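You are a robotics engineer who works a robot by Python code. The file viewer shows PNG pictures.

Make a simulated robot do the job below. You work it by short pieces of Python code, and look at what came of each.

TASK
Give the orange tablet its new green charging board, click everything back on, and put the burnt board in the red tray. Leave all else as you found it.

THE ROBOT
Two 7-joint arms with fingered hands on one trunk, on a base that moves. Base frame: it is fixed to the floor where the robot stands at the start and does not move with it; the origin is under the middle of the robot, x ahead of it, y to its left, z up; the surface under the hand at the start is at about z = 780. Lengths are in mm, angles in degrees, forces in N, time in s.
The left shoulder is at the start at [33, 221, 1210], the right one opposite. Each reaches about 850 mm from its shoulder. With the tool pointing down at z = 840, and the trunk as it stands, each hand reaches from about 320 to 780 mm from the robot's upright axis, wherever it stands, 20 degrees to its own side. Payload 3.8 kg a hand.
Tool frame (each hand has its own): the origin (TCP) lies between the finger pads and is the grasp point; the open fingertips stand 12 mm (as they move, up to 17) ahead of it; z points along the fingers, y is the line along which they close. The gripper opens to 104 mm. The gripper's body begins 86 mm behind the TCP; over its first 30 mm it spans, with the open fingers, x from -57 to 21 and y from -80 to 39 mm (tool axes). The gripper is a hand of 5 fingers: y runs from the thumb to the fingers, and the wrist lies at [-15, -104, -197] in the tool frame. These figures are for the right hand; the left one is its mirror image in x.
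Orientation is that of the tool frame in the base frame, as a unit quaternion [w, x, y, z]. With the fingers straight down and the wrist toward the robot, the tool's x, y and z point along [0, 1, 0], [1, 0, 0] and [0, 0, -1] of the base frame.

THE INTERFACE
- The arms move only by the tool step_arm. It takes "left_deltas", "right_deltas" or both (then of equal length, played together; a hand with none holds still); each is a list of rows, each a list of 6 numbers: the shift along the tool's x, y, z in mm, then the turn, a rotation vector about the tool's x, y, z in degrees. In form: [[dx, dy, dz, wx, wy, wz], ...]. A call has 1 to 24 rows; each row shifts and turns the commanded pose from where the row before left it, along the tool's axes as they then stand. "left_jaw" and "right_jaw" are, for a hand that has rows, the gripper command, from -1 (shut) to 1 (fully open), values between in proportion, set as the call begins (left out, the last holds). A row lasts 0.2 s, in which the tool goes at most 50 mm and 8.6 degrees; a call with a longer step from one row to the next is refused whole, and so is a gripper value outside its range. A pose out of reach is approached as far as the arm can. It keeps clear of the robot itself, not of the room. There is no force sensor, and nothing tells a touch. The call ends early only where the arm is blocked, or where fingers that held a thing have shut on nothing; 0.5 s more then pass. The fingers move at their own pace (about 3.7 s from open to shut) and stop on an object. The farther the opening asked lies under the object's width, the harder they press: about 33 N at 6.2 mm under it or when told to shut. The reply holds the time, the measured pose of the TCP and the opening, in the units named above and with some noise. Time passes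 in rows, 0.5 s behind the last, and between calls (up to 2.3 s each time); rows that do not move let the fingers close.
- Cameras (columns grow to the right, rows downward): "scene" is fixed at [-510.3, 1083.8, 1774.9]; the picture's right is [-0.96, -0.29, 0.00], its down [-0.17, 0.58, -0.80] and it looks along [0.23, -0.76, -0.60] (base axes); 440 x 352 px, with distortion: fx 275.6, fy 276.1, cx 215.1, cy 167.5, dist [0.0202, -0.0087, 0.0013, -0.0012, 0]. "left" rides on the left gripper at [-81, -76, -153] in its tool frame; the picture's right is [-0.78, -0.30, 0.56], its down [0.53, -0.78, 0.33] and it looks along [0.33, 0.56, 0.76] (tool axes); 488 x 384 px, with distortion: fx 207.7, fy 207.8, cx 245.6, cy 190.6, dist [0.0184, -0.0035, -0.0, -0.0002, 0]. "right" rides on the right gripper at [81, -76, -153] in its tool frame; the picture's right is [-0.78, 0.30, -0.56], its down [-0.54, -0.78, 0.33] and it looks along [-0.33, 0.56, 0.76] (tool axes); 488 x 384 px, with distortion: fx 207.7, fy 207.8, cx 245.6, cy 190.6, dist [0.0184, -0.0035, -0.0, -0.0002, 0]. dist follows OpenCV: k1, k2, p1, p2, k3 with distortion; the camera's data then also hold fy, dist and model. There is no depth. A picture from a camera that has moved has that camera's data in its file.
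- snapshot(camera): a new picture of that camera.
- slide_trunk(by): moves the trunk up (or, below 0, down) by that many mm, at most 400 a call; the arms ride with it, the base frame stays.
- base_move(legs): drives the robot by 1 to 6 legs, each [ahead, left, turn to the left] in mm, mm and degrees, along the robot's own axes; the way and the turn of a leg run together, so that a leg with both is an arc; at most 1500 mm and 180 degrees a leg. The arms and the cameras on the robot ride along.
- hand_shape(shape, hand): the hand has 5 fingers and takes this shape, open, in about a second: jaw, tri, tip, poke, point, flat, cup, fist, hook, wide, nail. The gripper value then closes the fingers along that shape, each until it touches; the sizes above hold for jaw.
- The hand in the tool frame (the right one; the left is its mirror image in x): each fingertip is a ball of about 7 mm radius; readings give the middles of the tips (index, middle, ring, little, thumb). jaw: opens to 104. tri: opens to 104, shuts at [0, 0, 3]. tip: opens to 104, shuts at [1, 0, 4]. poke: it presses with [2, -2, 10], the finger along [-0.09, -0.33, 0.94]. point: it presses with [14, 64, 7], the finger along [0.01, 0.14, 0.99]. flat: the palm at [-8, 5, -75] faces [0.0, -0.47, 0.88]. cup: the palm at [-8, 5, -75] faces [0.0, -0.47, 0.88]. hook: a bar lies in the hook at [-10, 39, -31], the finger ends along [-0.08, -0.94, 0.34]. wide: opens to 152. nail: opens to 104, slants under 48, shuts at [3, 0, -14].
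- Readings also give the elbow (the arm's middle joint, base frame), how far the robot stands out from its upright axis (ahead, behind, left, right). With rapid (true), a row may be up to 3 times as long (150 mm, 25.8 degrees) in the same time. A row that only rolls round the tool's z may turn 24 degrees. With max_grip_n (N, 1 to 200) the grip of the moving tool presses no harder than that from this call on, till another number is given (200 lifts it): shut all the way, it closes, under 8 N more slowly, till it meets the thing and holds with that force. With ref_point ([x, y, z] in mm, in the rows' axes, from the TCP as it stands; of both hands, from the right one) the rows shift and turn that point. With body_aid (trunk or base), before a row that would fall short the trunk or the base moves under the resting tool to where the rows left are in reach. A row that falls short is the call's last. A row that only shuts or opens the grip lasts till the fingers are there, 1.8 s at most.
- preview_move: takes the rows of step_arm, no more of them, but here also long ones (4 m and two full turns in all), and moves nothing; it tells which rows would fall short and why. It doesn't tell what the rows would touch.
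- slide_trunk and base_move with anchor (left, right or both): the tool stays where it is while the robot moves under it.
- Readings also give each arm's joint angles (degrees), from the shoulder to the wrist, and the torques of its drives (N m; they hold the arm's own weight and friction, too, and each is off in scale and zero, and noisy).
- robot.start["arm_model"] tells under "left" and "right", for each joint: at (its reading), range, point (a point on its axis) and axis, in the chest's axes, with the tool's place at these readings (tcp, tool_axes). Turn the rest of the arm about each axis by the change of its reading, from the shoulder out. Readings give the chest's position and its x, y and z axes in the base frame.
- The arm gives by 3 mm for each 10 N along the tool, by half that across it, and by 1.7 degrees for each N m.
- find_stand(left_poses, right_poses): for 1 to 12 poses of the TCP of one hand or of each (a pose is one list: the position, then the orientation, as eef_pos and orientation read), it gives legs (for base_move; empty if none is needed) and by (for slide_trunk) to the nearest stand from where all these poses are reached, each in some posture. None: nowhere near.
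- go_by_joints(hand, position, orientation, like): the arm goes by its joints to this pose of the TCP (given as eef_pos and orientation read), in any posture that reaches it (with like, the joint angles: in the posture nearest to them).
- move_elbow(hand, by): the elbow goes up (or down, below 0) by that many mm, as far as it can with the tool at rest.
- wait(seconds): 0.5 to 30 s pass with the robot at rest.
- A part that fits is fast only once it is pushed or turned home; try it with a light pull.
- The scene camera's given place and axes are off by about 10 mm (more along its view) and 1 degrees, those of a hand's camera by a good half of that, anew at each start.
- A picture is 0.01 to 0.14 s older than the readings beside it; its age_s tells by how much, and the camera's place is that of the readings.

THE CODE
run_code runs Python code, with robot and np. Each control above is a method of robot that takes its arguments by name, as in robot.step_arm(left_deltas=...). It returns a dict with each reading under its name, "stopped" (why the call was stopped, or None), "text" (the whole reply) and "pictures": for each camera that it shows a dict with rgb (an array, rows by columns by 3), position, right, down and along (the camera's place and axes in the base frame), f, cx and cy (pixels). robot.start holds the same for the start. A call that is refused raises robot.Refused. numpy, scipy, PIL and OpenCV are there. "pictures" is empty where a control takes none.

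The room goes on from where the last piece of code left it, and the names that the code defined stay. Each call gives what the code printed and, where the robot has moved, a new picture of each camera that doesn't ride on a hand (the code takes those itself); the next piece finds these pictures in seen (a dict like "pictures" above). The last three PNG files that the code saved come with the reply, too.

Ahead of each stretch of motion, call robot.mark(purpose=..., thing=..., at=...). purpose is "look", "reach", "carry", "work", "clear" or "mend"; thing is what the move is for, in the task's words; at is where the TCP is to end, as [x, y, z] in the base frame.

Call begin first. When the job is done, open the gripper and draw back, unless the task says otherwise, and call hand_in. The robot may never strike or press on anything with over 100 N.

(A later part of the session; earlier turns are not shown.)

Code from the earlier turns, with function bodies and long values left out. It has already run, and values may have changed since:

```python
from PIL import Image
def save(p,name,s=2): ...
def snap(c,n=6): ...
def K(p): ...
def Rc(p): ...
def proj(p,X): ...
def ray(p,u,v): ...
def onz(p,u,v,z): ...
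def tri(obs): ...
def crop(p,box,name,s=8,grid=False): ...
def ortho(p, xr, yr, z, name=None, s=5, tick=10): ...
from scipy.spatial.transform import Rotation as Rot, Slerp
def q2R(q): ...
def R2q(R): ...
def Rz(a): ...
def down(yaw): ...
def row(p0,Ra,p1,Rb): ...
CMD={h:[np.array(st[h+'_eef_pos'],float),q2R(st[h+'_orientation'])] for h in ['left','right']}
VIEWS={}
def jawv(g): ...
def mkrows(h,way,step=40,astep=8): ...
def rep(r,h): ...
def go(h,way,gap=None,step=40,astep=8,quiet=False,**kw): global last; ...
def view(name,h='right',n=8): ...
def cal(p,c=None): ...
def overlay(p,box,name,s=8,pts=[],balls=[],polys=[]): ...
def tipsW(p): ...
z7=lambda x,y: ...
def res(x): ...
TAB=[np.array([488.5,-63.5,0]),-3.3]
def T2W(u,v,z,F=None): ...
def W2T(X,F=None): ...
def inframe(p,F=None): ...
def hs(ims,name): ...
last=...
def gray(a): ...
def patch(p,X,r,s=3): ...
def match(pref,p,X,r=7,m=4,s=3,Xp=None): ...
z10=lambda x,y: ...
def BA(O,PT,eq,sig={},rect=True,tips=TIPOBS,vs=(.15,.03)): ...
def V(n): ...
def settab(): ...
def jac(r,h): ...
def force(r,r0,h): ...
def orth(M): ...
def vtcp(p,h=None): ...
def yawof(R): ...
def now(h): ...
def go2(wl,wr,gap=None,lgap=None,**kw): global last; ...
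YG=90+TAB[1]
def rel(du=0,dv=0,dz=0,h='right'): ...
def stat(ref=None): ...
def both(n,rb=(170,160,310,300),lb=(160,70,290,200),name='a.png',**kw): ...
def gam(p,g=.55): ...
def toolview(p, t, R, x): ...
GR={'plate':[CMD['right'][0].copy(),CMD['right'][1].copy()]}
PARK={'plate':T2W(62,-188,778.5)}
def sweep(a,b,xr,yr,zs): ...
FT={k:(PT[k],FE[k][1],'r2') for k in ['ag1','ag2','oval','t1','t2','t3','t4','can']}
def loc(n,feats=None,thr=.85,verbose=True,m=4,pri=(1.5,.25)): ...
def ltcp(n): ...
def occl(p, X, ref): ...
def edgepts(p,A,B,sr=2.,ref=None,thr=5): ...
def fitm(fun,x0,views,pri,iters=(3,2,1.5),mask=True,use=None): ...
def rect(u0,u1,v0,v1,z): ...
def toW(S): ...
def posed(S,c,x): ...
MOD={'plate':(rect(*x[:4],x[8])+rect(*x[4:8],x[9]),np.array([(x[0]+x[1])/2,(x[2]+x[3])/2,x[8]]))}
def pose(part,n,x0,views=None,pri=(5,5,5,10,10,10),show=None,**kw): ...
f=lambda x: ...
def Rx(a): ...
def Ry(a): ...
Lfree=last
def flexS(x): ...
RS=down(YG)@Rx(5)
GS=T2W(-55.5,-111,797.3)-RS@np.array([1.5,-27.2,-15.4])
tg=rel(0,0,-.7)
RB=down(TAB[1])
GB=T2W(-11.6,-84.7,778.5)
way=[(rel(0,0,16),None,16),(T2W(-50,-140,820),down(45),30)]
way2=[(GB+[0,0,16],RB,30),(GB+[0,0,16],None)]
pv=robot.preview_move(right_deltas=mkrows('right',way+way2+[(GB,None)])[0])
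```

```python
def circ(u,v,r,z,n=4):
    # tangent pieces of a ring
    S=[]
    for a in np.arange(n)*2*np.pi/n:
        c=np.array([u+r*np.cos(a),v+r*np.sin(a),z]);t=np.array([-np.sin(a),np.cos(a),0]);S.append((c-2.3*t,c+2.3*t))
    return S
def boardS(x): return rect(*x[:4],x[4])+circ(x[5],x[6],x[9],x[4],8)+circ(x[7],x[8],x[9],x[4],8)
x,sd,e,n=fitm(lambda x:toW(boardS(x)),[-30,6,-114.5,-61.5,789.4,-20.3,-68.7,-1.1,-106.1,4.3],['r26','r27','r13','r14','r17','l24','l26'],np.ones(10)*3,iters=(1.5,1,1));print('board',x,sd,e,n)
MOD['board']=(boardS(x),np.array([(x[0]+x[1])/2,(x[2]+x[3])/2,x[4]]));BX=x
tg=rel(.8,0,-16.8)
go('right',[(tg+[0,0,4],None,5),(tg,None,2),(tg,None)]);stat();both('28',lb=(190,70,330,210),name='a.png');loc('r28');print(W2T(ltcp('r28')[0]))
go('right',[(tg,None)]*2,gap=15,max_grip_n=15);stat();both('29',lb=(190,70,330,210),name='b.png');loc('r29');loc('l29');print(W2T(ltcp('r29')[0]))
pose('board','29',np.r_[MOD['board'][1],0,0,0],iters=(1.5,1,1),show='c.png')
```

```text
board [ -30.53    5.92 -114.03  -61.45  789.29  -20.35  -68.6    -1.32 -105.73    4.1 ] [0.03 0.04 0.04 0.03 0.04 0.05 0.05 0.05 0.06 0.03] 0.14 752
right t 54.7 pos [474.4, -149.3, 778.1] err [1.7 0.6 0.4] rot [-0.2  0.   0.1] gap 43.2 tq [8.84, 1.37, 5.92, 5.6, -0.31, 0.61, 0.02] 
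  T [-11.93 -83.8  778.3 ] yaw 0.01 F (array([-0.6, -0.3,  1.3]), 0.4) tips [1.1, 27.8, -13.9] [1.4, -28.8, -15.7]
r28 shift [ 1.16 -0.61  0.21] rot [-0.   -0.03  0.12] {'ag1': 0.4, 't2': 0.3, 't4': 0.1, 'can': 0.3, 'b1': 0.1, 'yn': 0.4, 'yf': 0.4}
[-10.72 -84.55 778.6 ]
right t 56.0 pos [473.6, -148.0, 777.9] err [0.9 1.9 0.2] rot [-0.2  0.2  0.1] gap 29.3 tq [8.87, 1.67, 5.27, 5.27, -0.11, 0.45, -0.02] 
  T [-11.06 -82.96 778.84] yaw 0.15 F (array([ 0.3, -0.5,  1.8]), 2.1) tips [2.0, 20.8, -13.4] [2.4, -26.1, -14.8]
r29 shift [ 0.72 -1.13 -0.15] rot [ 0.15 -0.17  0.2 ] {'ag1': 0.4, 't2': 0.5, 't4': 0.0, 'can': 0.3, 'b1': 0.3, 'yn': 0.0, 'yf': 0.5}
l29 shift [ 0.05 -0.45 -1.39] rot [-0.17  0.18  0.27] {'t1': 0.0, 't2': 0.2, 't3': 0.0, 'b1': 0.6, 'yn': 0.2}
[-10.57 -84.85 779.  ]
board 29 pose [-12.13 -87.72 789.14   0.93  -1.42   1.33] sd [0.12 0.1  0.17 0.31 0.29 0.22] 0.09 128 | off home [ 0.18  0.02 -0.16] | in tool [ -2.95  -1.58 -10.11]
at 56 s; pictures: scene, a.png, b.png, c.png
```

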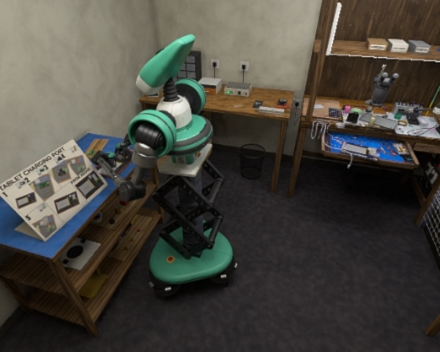

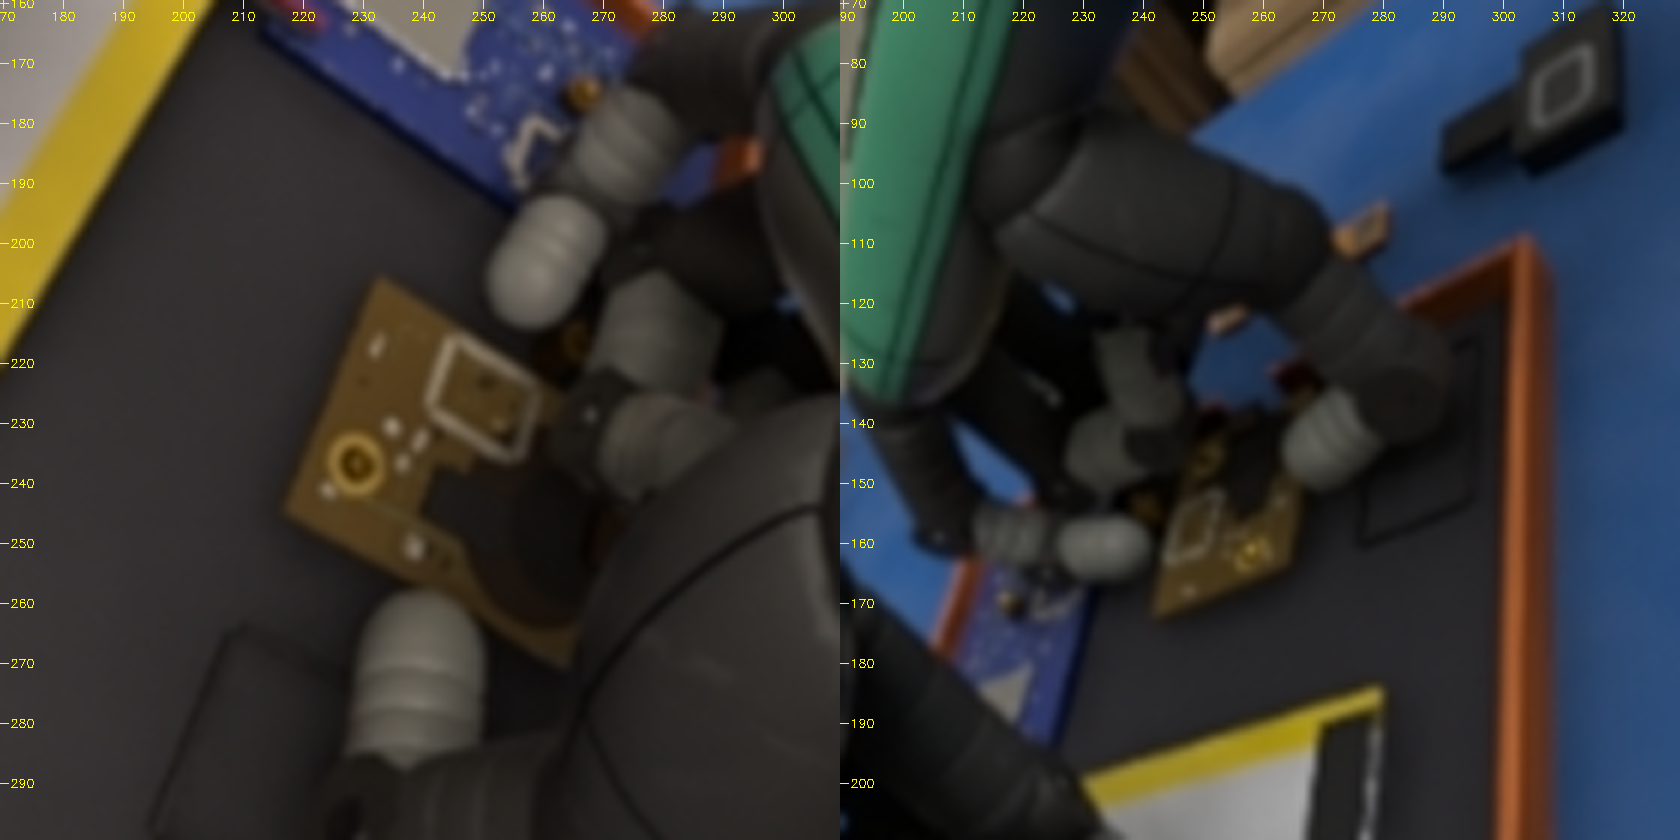

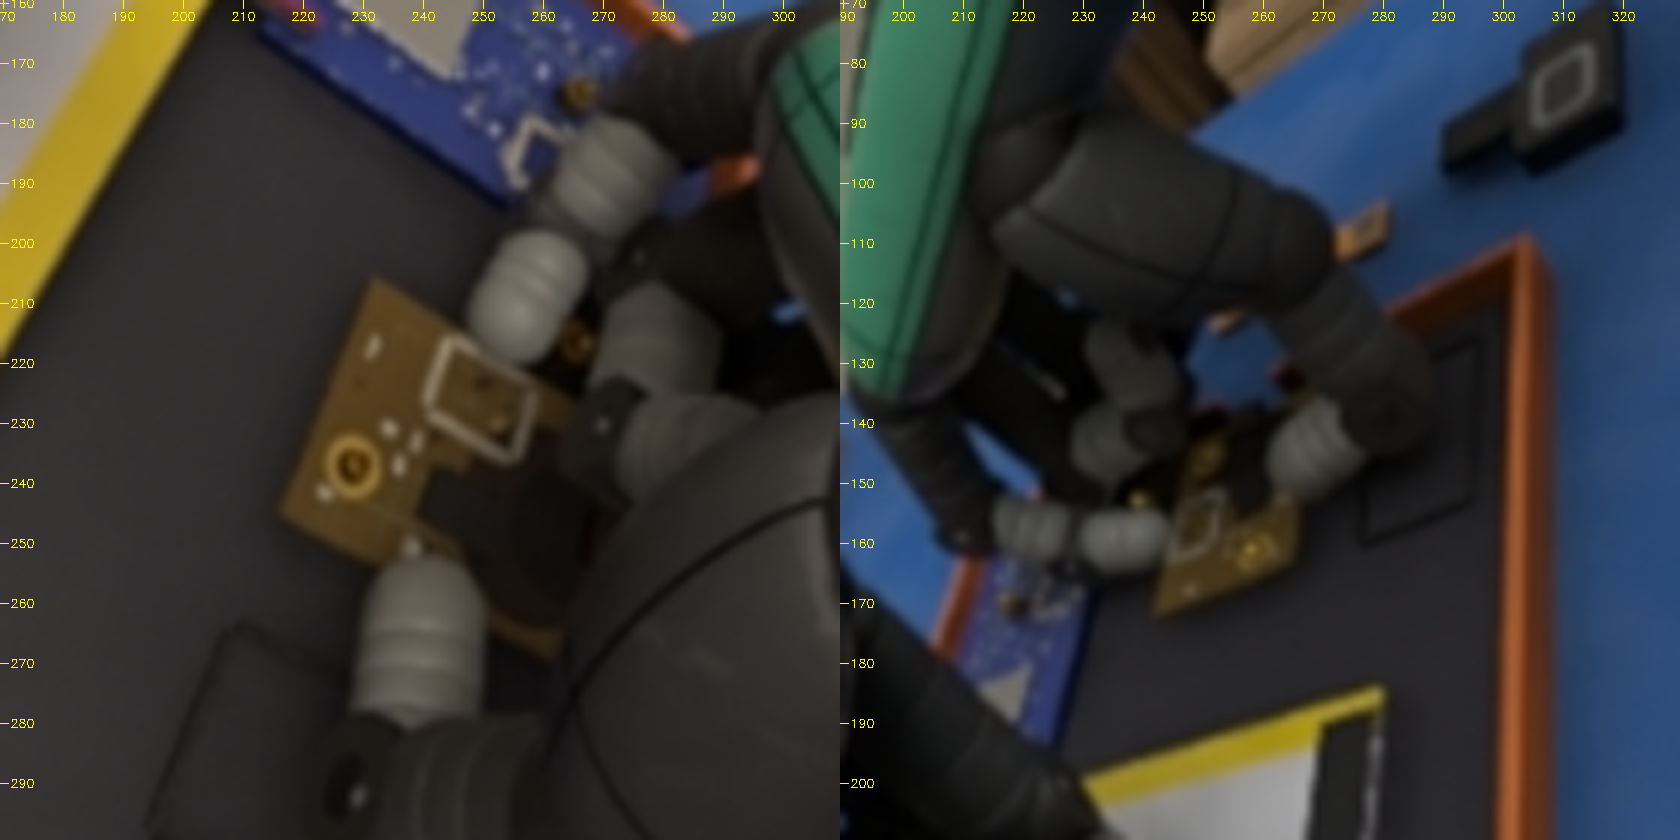

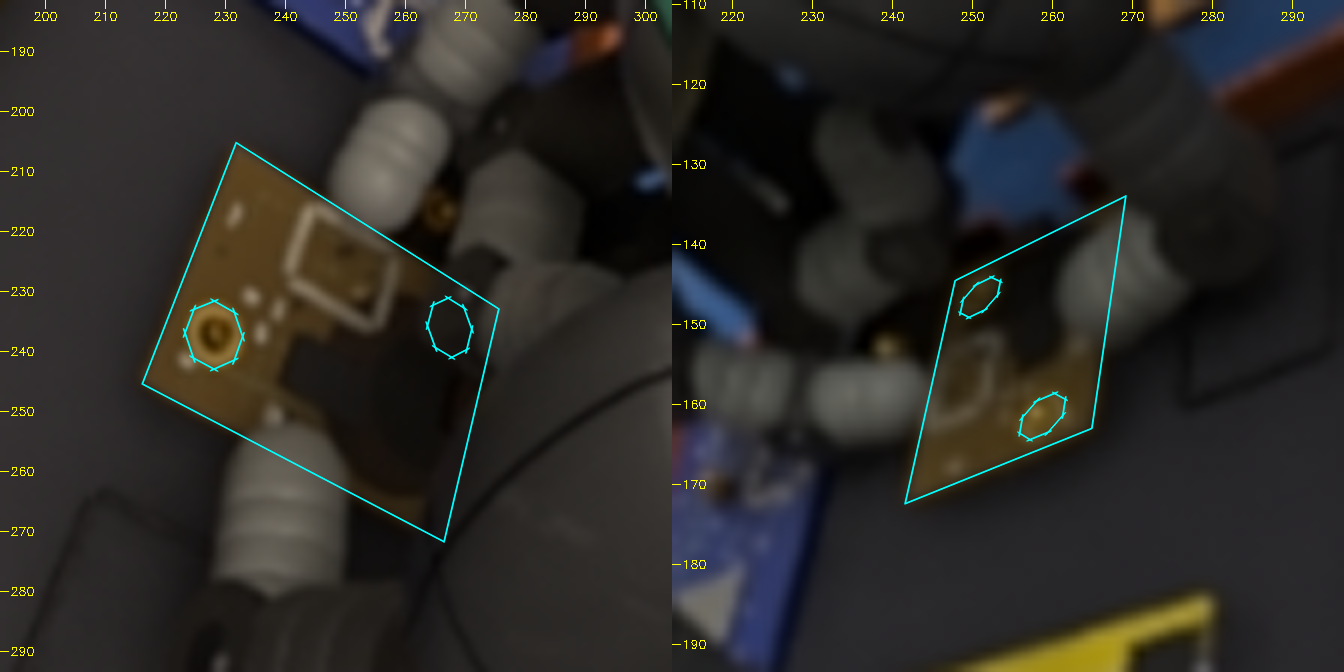

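```python
GR['board']=[CMD['right'][0].copy(),CMD['right'][1].copy()]
for k in ['ag1','ag2','b1','b2','oval']: FT['x'+k]=FT.pop(k)
FX={k:FT.pop(k) for k in list(FT) if k[0]=='x'}
robot.mark(purpose='work',thing='burnt board (pull it off its pins)',at=rel(0,0,12).tolist())
tg=rel(-.5,0,12)
go('right',[(tg,None,1.72)]);stat();both('30',lb=(190,70,330,210),name='b.png');loc('r30');loc('l30');t=W2T(ltcp('r30')[0]);print(t)
pose('board','30',np.r_[t+[-1,-3,10],0,0,0],iters=(2.5,1.5,1),show='a.png')
Image.fromarray(np.vstack([np.hstack([ortho(V(n),(560,860),(0,340),805,None,1.7,20) for n in pr_]) for pr_ in [('r1','r13'),('l0','r0')]])).save('c.png')
```

```text
right t 57.8 pos [472.0, -148.2, 792.4] err [-0.2  1.7  2.7] rot [-0.2  0.   0.1] gap 28.4 tq [8.97, 1.93, 6.06, 6.07, -0.37, 0.39, 0.04] 
  T [-12.23 -83.46 793.22] yaw 0.04 F (array([ 1. ,  0.5, -0.6]), 0.7) tips [2.0, 20.8, -13.4] [0.9, -23.8, -13.8]
r30 shift [ 1.6  -1.21 -1.55] rot [-0.05  0.02  0.07] {'t2': 0.1, 't4': 0.1, 'can': 0.2, 'yn': 0.1, 'yf': 0.4}
l30 shift [ 0.2  -0.94 -1.09] rot [-0.    0.1   0.22] {'t1': 0.1, 't2': 0.1, 't3': 0.0, 'yn': 0.1}
[-10.48 -84.6  791.7 ]
board 30 pose [-11.51 -87.49 801.38  -7.52  -1.71   0.38] sd [0.1  0.09 0.16 0.27 0.32 0.19] 0.09 131 | off home [ 0.8   0.25 12.08] | in tool [-2.93 -1.03 -9.67]
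at 58 s; pictures: scene, b.png, a.png, c.png
```

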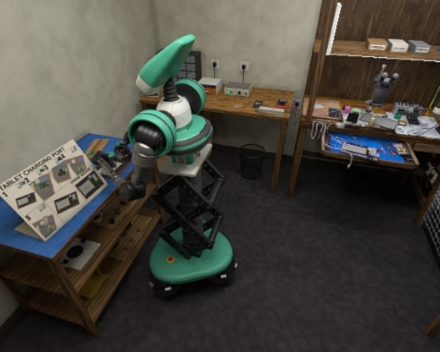

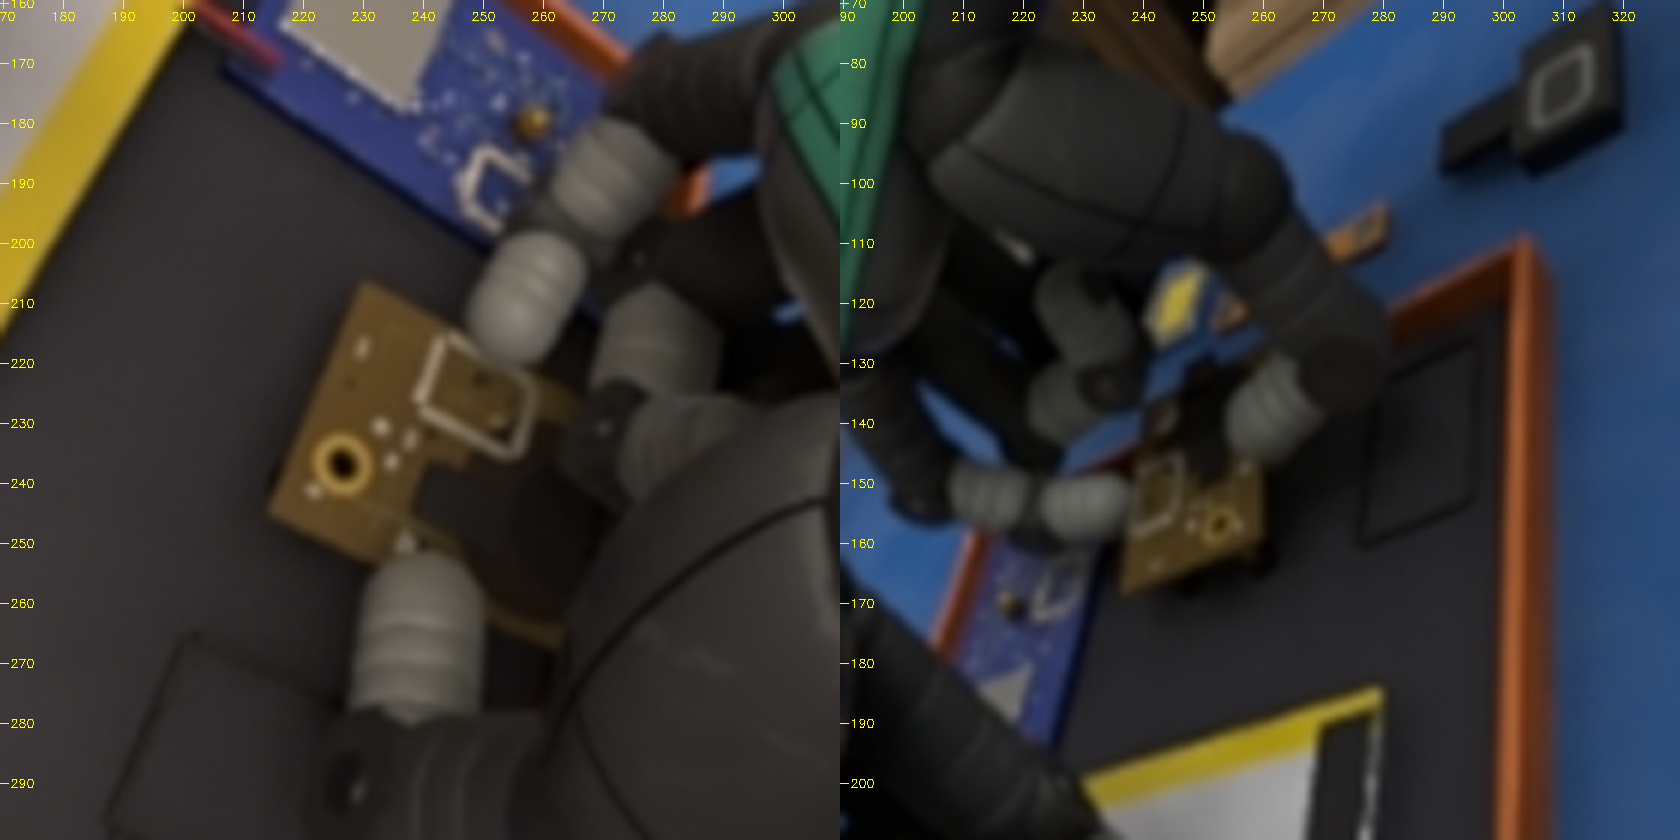

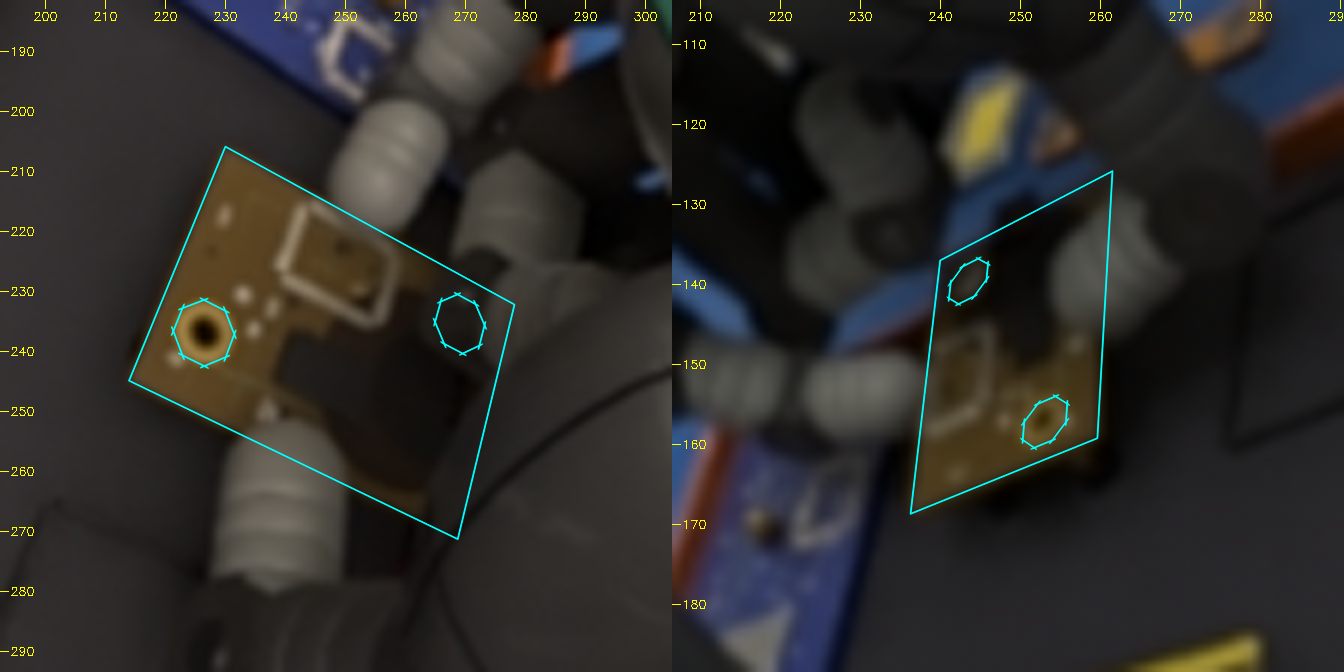

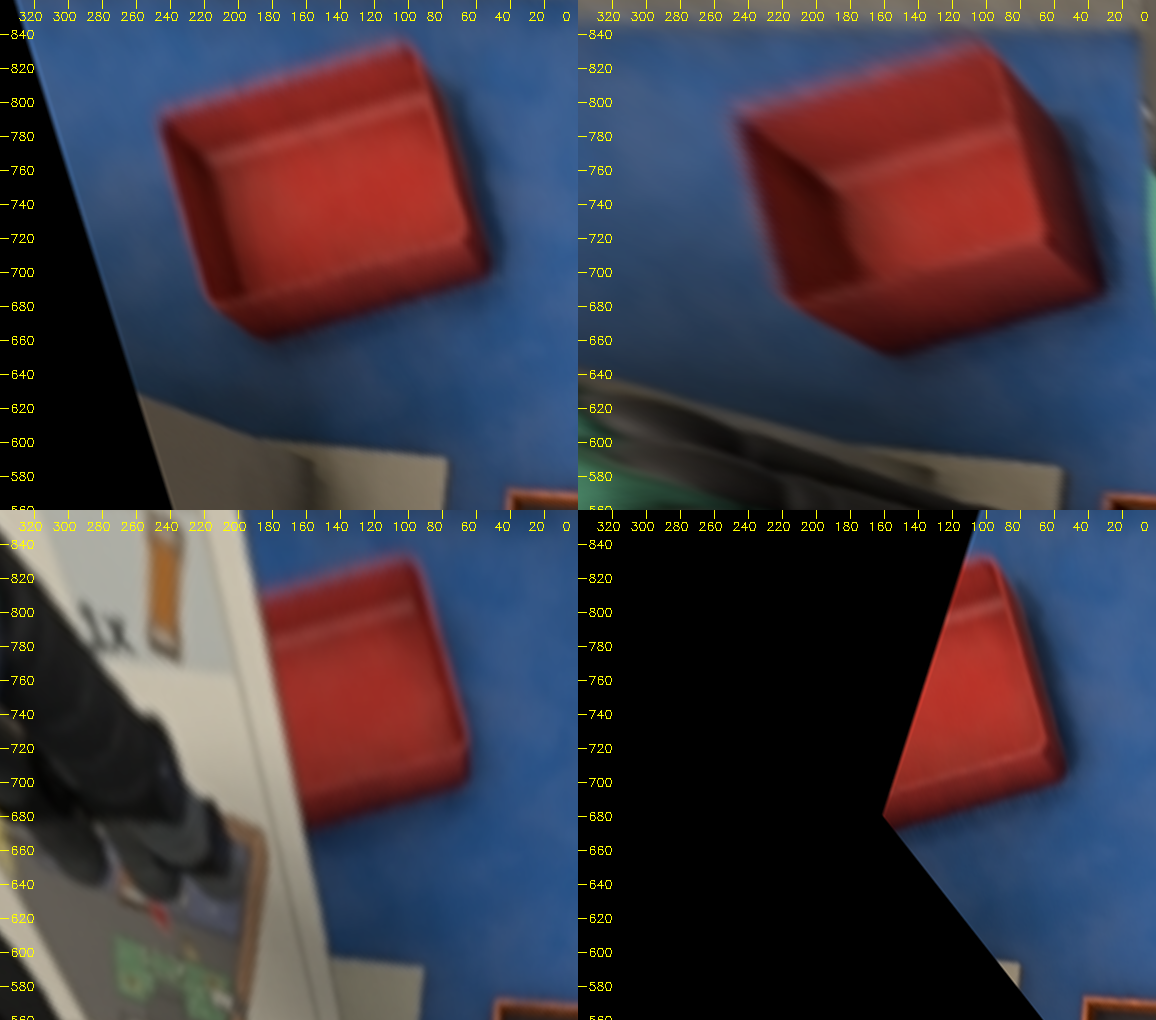

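```python
h25=lambda x,y:(x/2.5-.5,y/2.5-.5)
print('wheel L',tri([(V('r20'),*h25(328,294)),(V('r4'),*h25(252,322)),(V('r2'),*h25(95,342))]))
print('wheel R',tri([(V('l3'),*h25(1128,432)),(V('l0'),*h25(972,846))]),tri([(V('l3'),*h25(1097,515)),(V('l0'),*h25(934,911)),(V('r0'),*h25(177,911)),(V('r20'),*h25(152,590))]))
print('table edge',[onz(V('r20'),*h25(*a),784) for a in [(690,0),(130,955)]],[onz(V('r27'),*h25(*a),784) for a in [(888,275),(640,0)]])
# card's top right corner: on the ray of l0, on the card's right edge seen in r4
p=V('r4');nrm=np.cross(ray(p,*h25(537,197)),ray(p,*h25(1118,0)));q=V('l0');d=ray(q,*h25(502,271));CT=q['position']+d*((p['position']-q['position'])@nrm)/(d@nrm);print('card top',CT,tri([(V('l0'),*h25(502,271)),(V('l2'),*h25(154,484))]))
for yaw,tl in [(16,0),(50,0),(50,-10),(35,-10)]:
    R=down(yaw)@Rx(tl);X=np.array([761,126,783.])
    print(yaw,tl,robot.find_stand(right_poses=[X.tolist()+R2q(R)])['text'])
print(robot.preview_move(right_deltas=[row(*CMD['right'],X,down(50))])['text'])
print(last['text'])
```

```text
wheel L (array([164.01, 273.41, 164.28]), [2.47, 2.25, 0.24])
wheel R (array([ 339.1 ,   48.99, 1015.12]), [22.44, 22.44]) (array([ 361.22,  -71.54, 1123.44]), [137.15, 112.98, 110.36, 127.94])
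table edge [array([361.85, 234.93, 784.  ]), array([ 353.08, -257.33,  784.  ])] [array([ 888.99, -364.91,  784.  ]), array([898.9 , -56.57, 784.  ])]
card top [ 564.04   98.8  1045.68] (array([ 564.59,   98.77, 1045.47]), [0.2, 0.2])
16 0 legs: [[75.0, 75.0, 0.0], [0.0, 0.0, 15.0]]
by: -200.0
50 0 legs: [[75.0, 75.0, 0.0], [0.0, 0.0, 15.0]]
by: -200.0
50 -10 legs: [[75.0, 75.0, 0.0], [0.0, 0.0, 15.0]]
by: -200.0
35 -10 legs: [[75.0, 150.0, 0.0]]
by: -200.0
right hand would fall short: row 1 (row 1: the arm is stretched; short by 141.0 mm and 18.0 degrees; no clear posture reaches the last pose from here; it does with the base 200.0 mm ahead and 0.0 to the left and the trunk moved by -150.0; with body_aid the robot looks for a place from which the rows are in reach)
right fingertips at the last pose, as now bent (base frame): [[774.0, 144.0, 796.0], [766.0, 119.0, 835.0], [777.0, 106.0, 842.0], [784.0, 97.0, 848.0], [745.0, 109.0, 797.0]]
time: 57.8
left_eef_pos: [461.5, -33.3, 798.2]
left_orientation: [0.123, 0.977, 0.171, 0.024]
left_finger_gap: 0.0
left_shape: poke
left_fingertips: [[-1.9, 3.0, 4.3], [8.5, -3.5, -46.9], [25.7, -6.6, -54.8], [36.7, -8.8, -62.6], [-5.1, -3.4, -41.1]]
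left_joint angles: [20.7, 13.1, -30.7, 91.5, 54.4, -59.8, -46.7]
left_joint torques: [9.04, 0.28, 1.42, 5.6, -0.07, 0.13, -0.09]
left_elbow: [136.8, 271.9, 941.1]
right_eef_pos: [472.0, -148.2, 792.4]
right_orientation: [0.001, 0.73, 0.684, -0.001]
right_finger_gap: 28.4
right_shape: nail
right_fingertips: [[2.0, 20.8, -13.4], [-7.4, -3.3, -51.9], [-25.3, -5.6, -58.8], [-35.6, -8.0, -65.3], [0.9, -23.8, -13.8]]
right_joint angles: [13.5, 27.4, -31.5, 109.5, 4.2, -73.1, 41.9]
right_joint torques: [8.97, 1.93, 6.06, 6.07, -0.37, 0.39, 0.04]
right_elbow: [101.6, -340.8, 948.4]
right joints allow a turn about the tool's z of: [90.0, -210.0]
trunk travel left (down, up): [-285.0, 172.0]
robot x, y, heading: [-2.5, -3.6, -0.1]
stands out: [537.0, 316.0, 344.0, 417.0]
chest position: [-7.8, -0.6, 1212.8]
chest axes: [[0.9969, 0.0, -0.0788], [0.0, 1.0, 0.0001], [0.0788, -0.0001, 0.9969]]
at 58 s; pictures: scene
```

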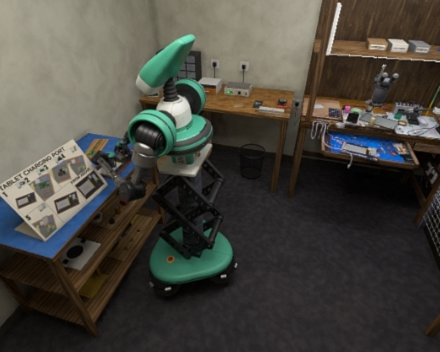

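```python
TRAY=np.array([761,126,781.])
robot.mark(purpose='carry',thing='burnt board to the red tray',at=TRAY.tolist())
go2([([462,-32,815],None,7)],[(rel(8,0,16),None,18),([630,-100,828],down(25),35)])
view('r31');view('l31','left');loc('l31')
r=robot.base_move(legs=[[50,65,32]],anchor='both');last=r;print(r['text'])
view('r32');view('l32','left');loc('l32')
save(VIEWS['r32'],'a.png',2.5);save(VIEWS['l32'],'b.png',2.5)
hs([ortho(inframe(gam(V(n),.6)),(-90,70),(-130,-40),789,None,6.5) for n in ['l31','l32']],'c.png')
```

```text
left t 59.5 pos [462.2, -31.5, 815.2] err [0.2 0.5 0.2] rot [-0.1 -0.1 -0. ] gap 0.0 tq [11.62, -1.48, 2.28, 7.63, 0.64, 0.68, -0.06] 
right t 59.5 pos [633.6, -98.9, 828.9] err [3.6 1.1 0.9] rot [-0.1 -0.1  0.1] gap 28.4 tq [15.4, 0.36, 6.69, 5.27, 0.05, 0.8, 0.03] 
l31 shift [ 0.27  0.43 -0.84] rot [0.06 0.19 0.11] {'t1': 0.1, 't2': 0.1, 't3': 0.1, 'yn': 0.2}
time: 63.9
left_eef_pos: [461.4, -35.3, 815.4]
left_orientation: [0.119, 0.978, 0.17, 0.02]
left_finger_gap: 0.0
left_shape: poke
left_fingertips: [[-2.0, 0.9, 3.9], [8.5, -3.5, -46.9], [25.7, -6.6, -54.8], [36.7, -8.8, -62.6], [-5.1, -3.4, -41.1]]
left_joint angles: [30.2, -8.2, -47.3, 75.2, 50.2, -61.9, -49.3]
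left_joint torques: [11.23, -7.47, 1.72, 8.08, 0.6, 0.65, -0.02]
left_elbow: [134.2, 256.9, 961.6]
right_eef_pos: [632.5, -103.3, 829.5]
right_orientation: [0.003, 0.54, 0.842, 0.002]
right_finger_gap: 5.0
right_shape: nail
right_fingertips: [[5.6, 5.5, -18.0], [-8.4, -2.6, -58.2], [-23.6, -6.0, -64.0], [-36.3, -6.3, -69.8], [2.7, -6.2, -19.1]]
right_joint angles: [12.7, 50.2, -13.3, 98.7, 42.5, -57.0, 13.3]
right_joint torques: [9.85, 7.76, 8.78, 3.93, -0.02, 0.75, 0.01]
right_elbow: [263.9, -333.4, 1027.3]
trunk travel left (down, up): [-285.0, 171.0]
robot x, y, heading: [25.9, 49.3, 20.6]
stands out: [567.0, 371.0, 348.0, 516.0]
chest position: [17.8, 46.5, 1214.3]
chest axes: [[0.9332, 0.3507, -0.0786], [-0.3518, 0.9361, 0.0002], [0.0737, 0.0275, 0.9969]]
stopped in leg 1: the held thing left the tool; the commanded pose is now the measured one
l32 shift [-0.46 -0.06 -1.34] rot [0.04 0.07 0.11] {'t1': 0.1, 't2': 0.1, 't3': 0.1, 'yn': 0.2}
at 65 s; pictures: scene, a.png, b.png, c.png
```

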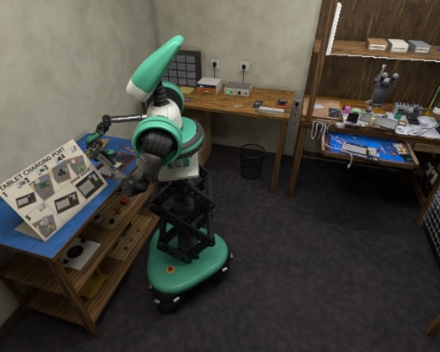

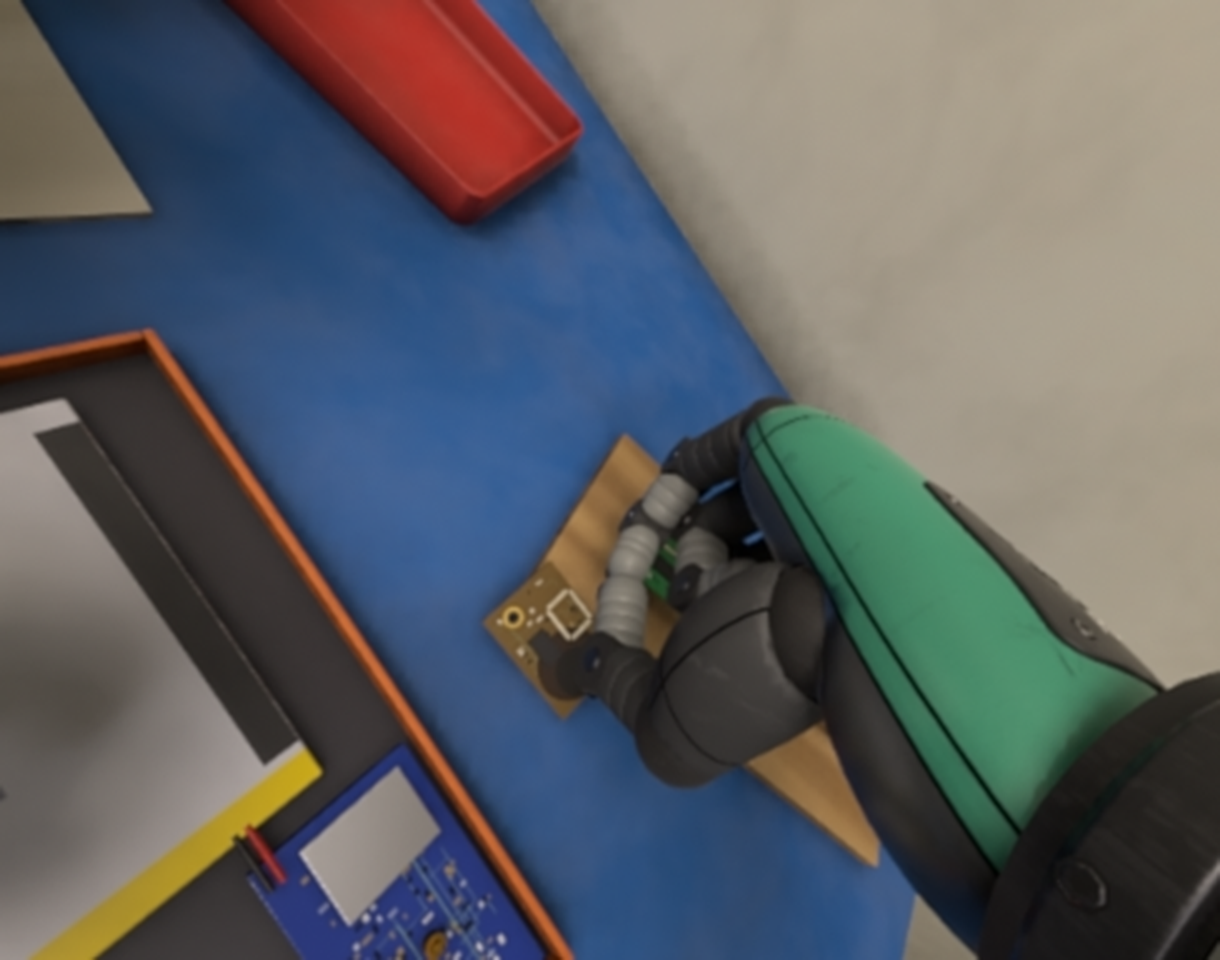

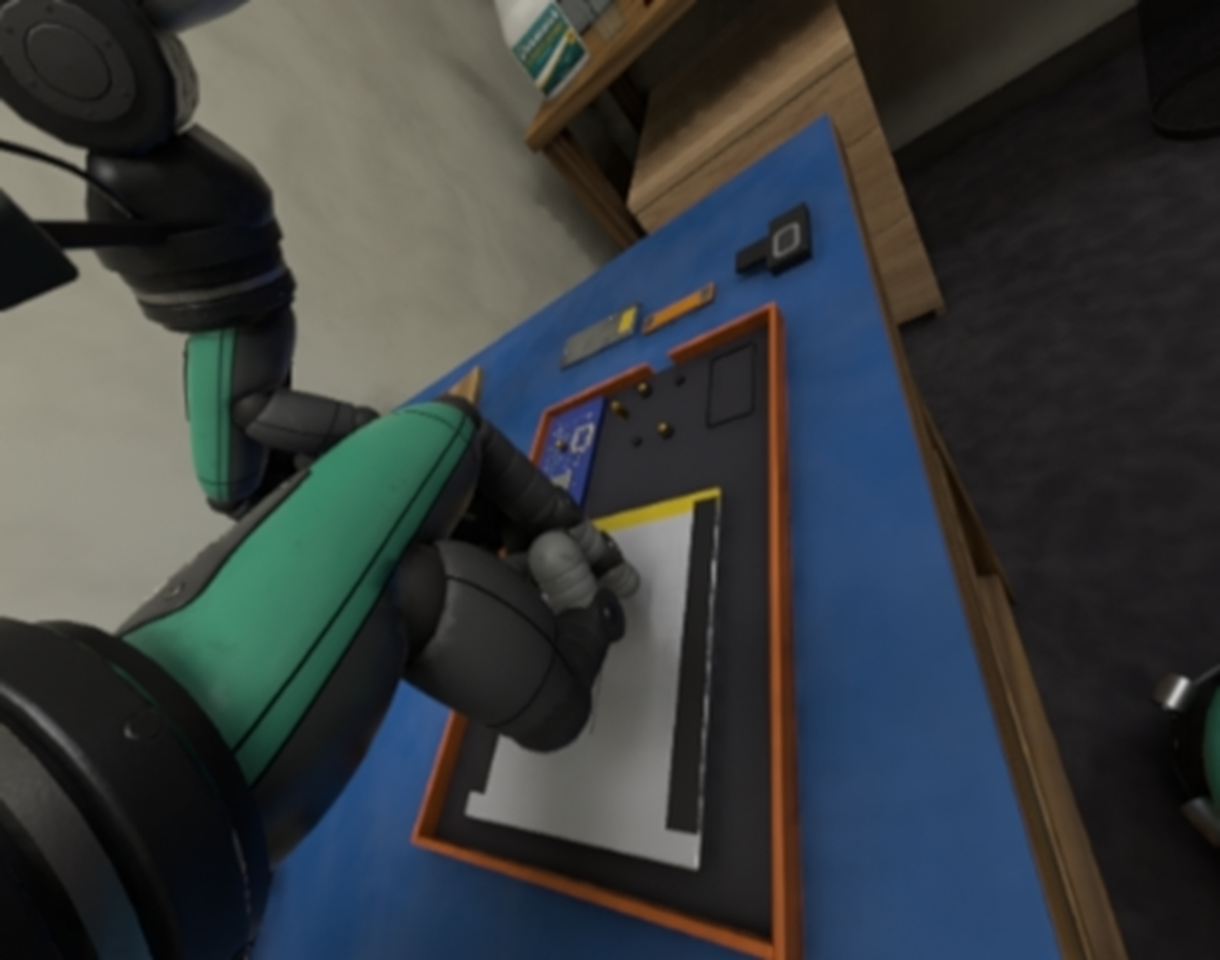

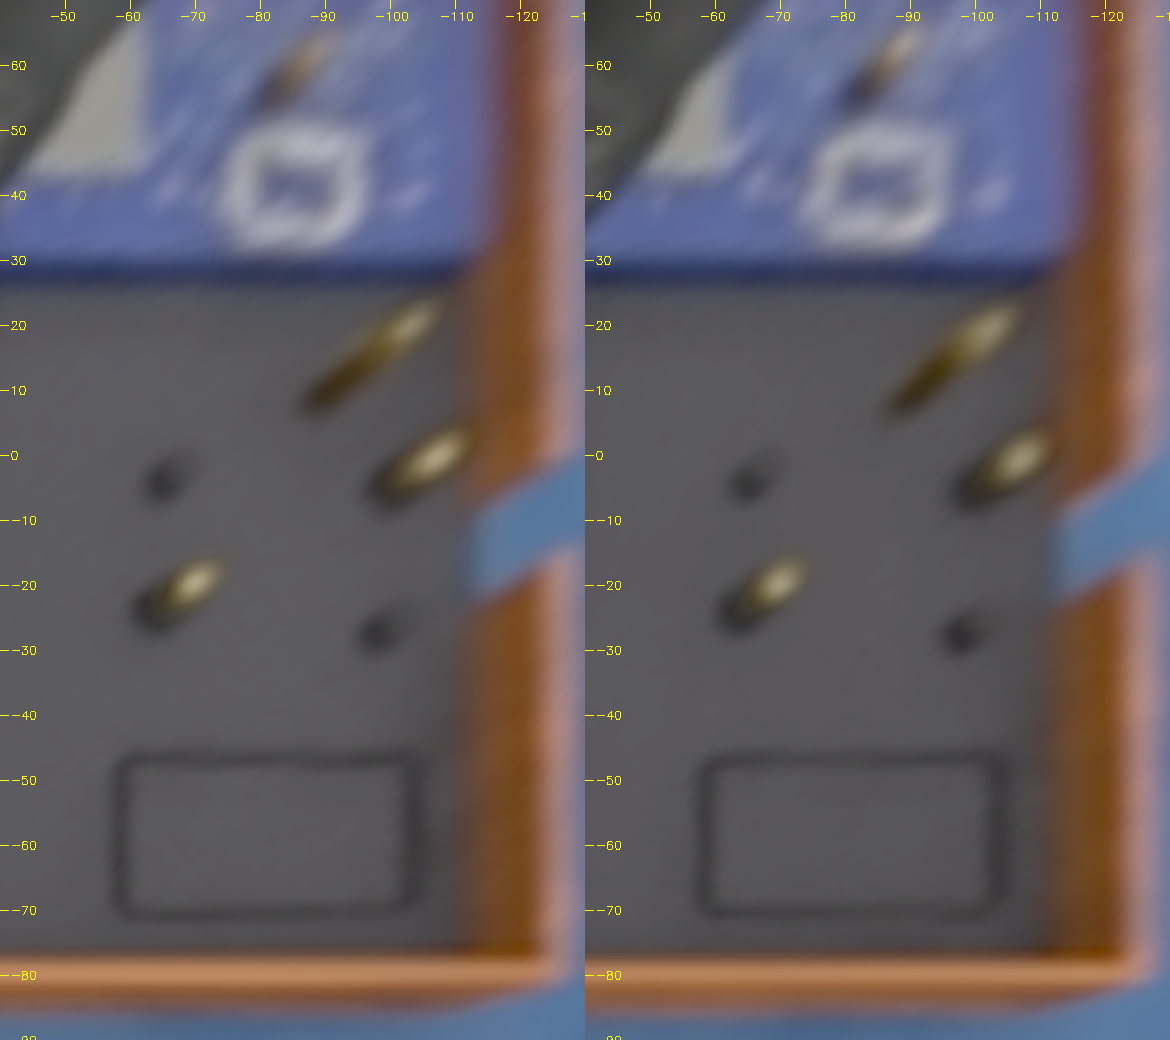

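```python
for h in ['left','right']: CMD[h]=[np.array(last[h+'_eef_pos'],float),q2R(last[h+'_orientation'])]
loc('r31');loc('r32');t=W2T(ltcp('r31')[0]);print(t)
d=Rz(TAB[1]).T@ltcp('r31')[1]@np.array([-2.9,-1,-9.5])
x0=np.r_[t+d,(Rot.from_euler('z',29,degrees=True)*Rot.from_euler('x',-10,degrees=True)).as_rotvec(degrees=True)]
x=pose('board','31',x0,views=['r31'],iters=(3,2,1.5,1));print(Rot.from_rotvec(x[3:],degrees=True).as_euler('ZYX',degrees=True))
hs([overlay(gam(V(n),.7),(205,190,285,290),None,6) for n in ['r29','r30','r31']],'a.png')
overlay(V('r32'),(175,165,305,305),'b.png',8)
hs([ortho(V(n),(600,740),(-170,-60),z,None,4.5) for n,z in [('r32',790.5),('r27',795.5),('l2',795.5)]],'c.png')
```

```text
r31 shift [ 1.09 -1.52 -2.12] rot [-0.07 -0.04  0.45] {'t3': 0.1, 't4': 0.1, 'can': 0.2, 'yf': 0.9}
r32 shift [ 1.39 -0.79 -1.56] rot [-0.32  0.04  0.74] {'t3': 0.1, 't4': 0.1, 'can': 0.4, 'yf': 0.9}
[146.22 -25.04 828.25]
board 31 pose [152.93 -27.35 824.34   9.96 -10.28  36.08] sd [0.46 0.16 0.7  0.63 0.94 0.32] 0.21 78 | off home [165.23  60.39  35.05] | in tool [-5.25  4.74  3.95]
[ 35.58 -12.63   6.27]
at 65 s; pictures: a.png, b.png, c.png
```

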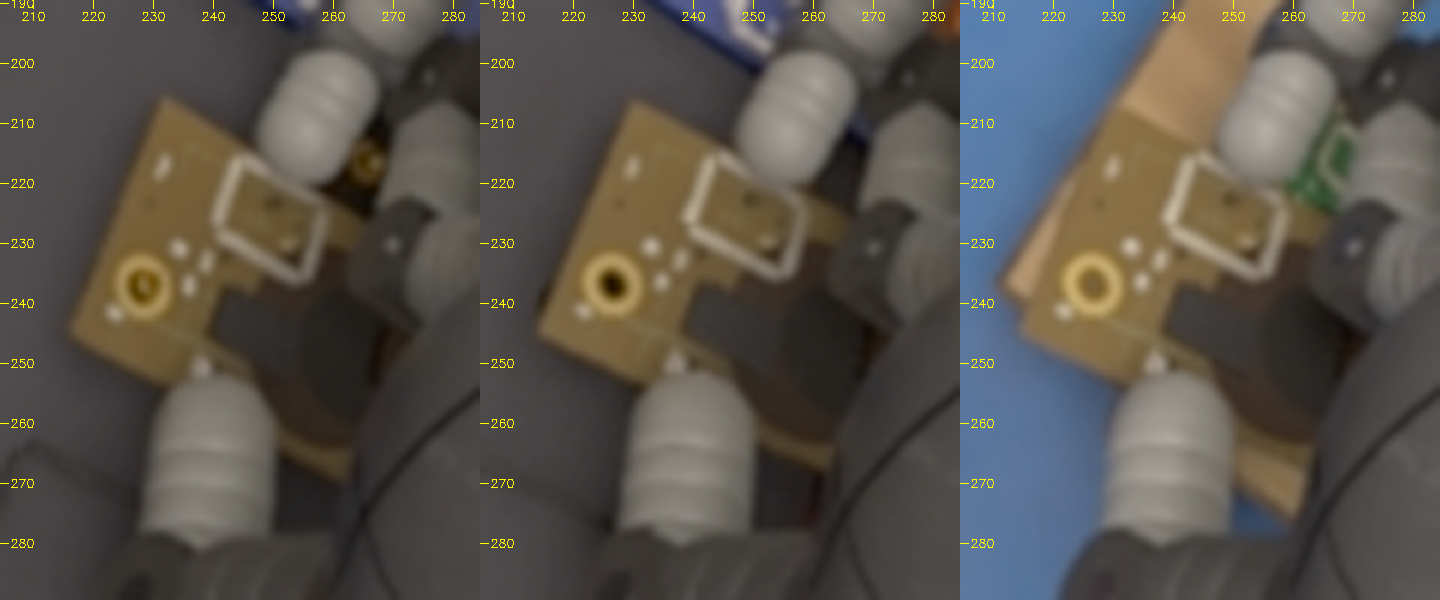

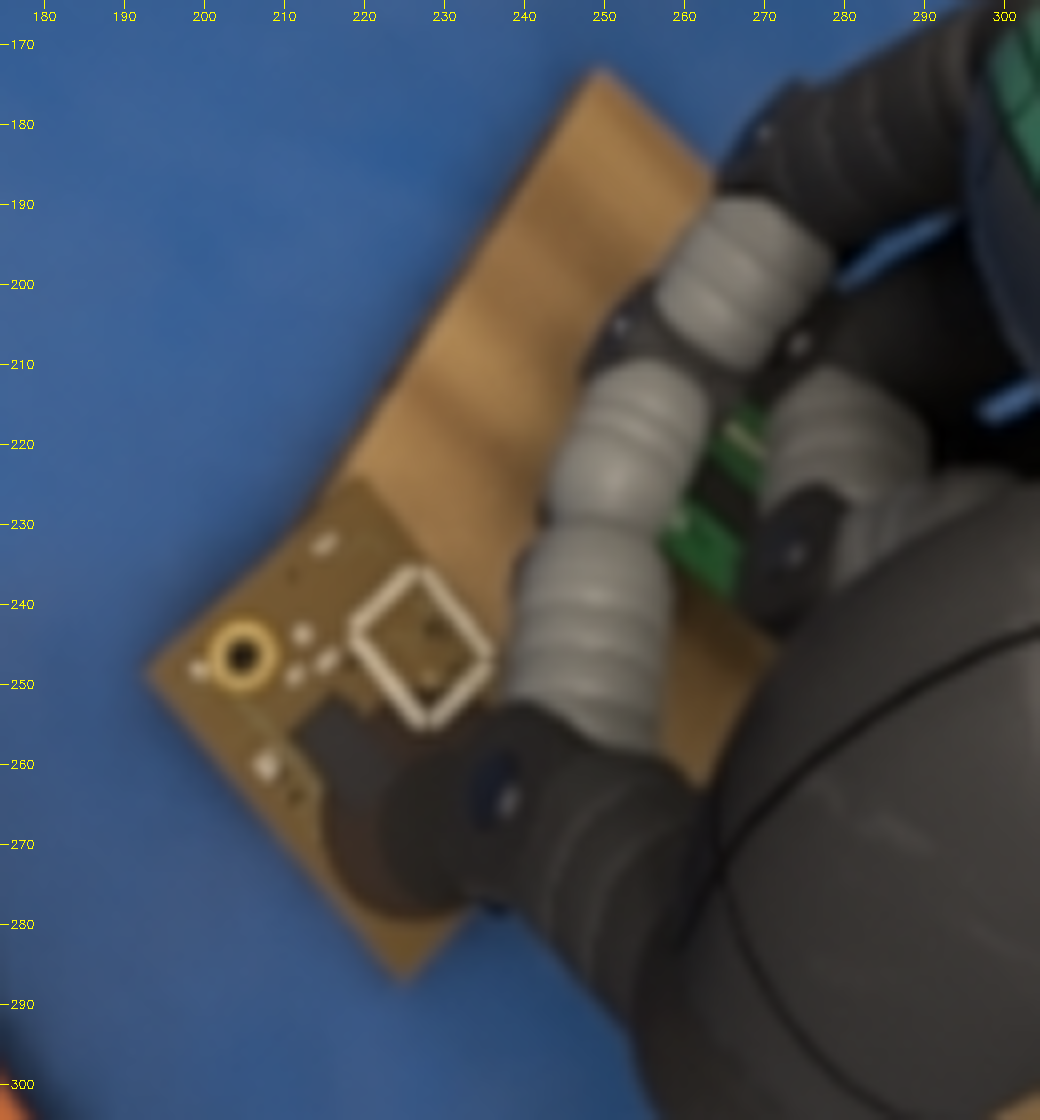

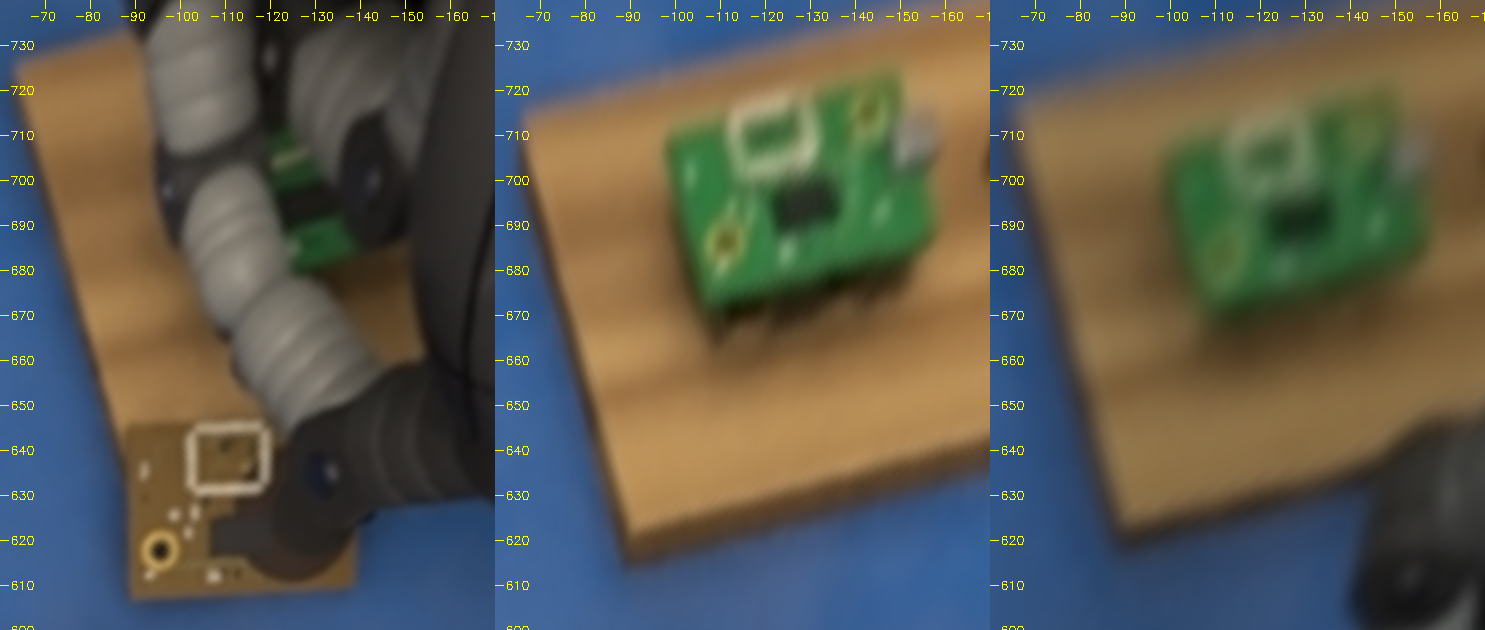

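```python
S,c=MOD['board']
def eul(y,p,r): return Rot.from_euler('ZYX',[y,p,r],degrees=True).as_rotvec(degrees=True)
x0=np.r_[W2T([626.5,-114,789]),eul(7,-10,0)]
x,sd,e,m=fitm(lambda x:posed(S,c,x),x0,['r32'],np.array([5,5,.5,10,10,10.]),iters=(3,2,1.5,1));print(T2W(*x[:3]),Rot.from_rotvec(x[3:],degrees=True).as_euler('ZYX',degrees=True),sd,e,m)
print(np.array([a for a,b in posed(S,c,x)[:4]]));XBB=x
overlay(V('r32'),(175,200,275,300),'a.png',8,polys=[np.array(s) for s in posed(S,c,x)])
x0=np.r_[W2T([697,-128,796]),eul(18.5,0,0)]
x,sd,e,m=fitm(lambda x:posed(S,c,x),x0,['r27','r28','r0','l0','l2','r1'],np.array([5,5,5,.5,.5,10.]),iters=(2,1.5,1),mask=False);print('new',T2W(*x[:3]),Rot.from_rotvec(x[3:],degrees=True).as_euler('ZYX',degrees=True),sd,e,m);XNB=x
for yaw,tl in [(40,0),(40,-5),(45,-6)]:
    way=[([627,-114,812],down(93),400),([627,-114,795],None,400),([740,-20,840],down(55),400),([757,117,835],down(yaw)@Rx(tl),400),([757,117,798],None,400)]
    print(yaw,tl,robot.preview_move(right_deltas=mkrows('right',way,astep=180)[0])['text'][:300])
way=[([472,-150,795],RB,400),(GS,RS,400),(PARK['spk'],RS,400),(PARK['plate'],down(YG),400)]
print(robot.preview_move(right_deltas=mkrows('right',way,astep=180)[0])['text'][:300])
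```

```text
[ 627.7  -114.44  789.  ] [  7.29 -10.1    3.78] [0.21 0.14 0.42 0.61 0.8  0.24] 0.09 108
[[ 611.68 -141.69  784.1 ]
 [ 647.49 -139.53  790.49]
 [ 643.73  -87.2   793.9 ]
 [ 607.91  -89.36  787.51]]
new [ 692.57 -126.97  797.93] [19.04 -0.33 -0.16] [0.22 0.09 0.14 0.19 0.18 0.33] 0.23 293
40 0 every row is in reach
right fingertips at the last pose, as now bent (base frame): [[765.0, 128.0, 811.0], [759.0, 109.0, 849.0], [767.0, 94.0, 856.0], [774.0, 85.0, 862.0], [745.0, 111.0, 813.0]]
40 -5 every row is in reach
right fingertips at the last pose, as now bent (base frame): [[764.0, 127.0, 813.0], [755.0, 106.0, 848.0], [764.0, 91.0, 856.0], [769.0, 81.0, 862.0], [744.0, 110.0, 811.0]]
45 -6 every row is in reach
right fingertips at the last pose, as now bent (base frame): [[763.0, 128.0, 813.0], [756.0, 105.0, 848.0], [765.0, 91.0, 855.0], [772.0, 82.0, 861.0], [745.0, 109.0, 811.0]]
every row is in reach
right fingertips at the last pose, as now bent (base frame): [[536.0, -244.0, 790.0], [546.0, -262.0, 827.0], [562.0, -266.0, 835.0], [573.0, -268.0, 841.0], [535.0, -270.0, 791.0]]
at 65 s; pictures: scene, a.png
```

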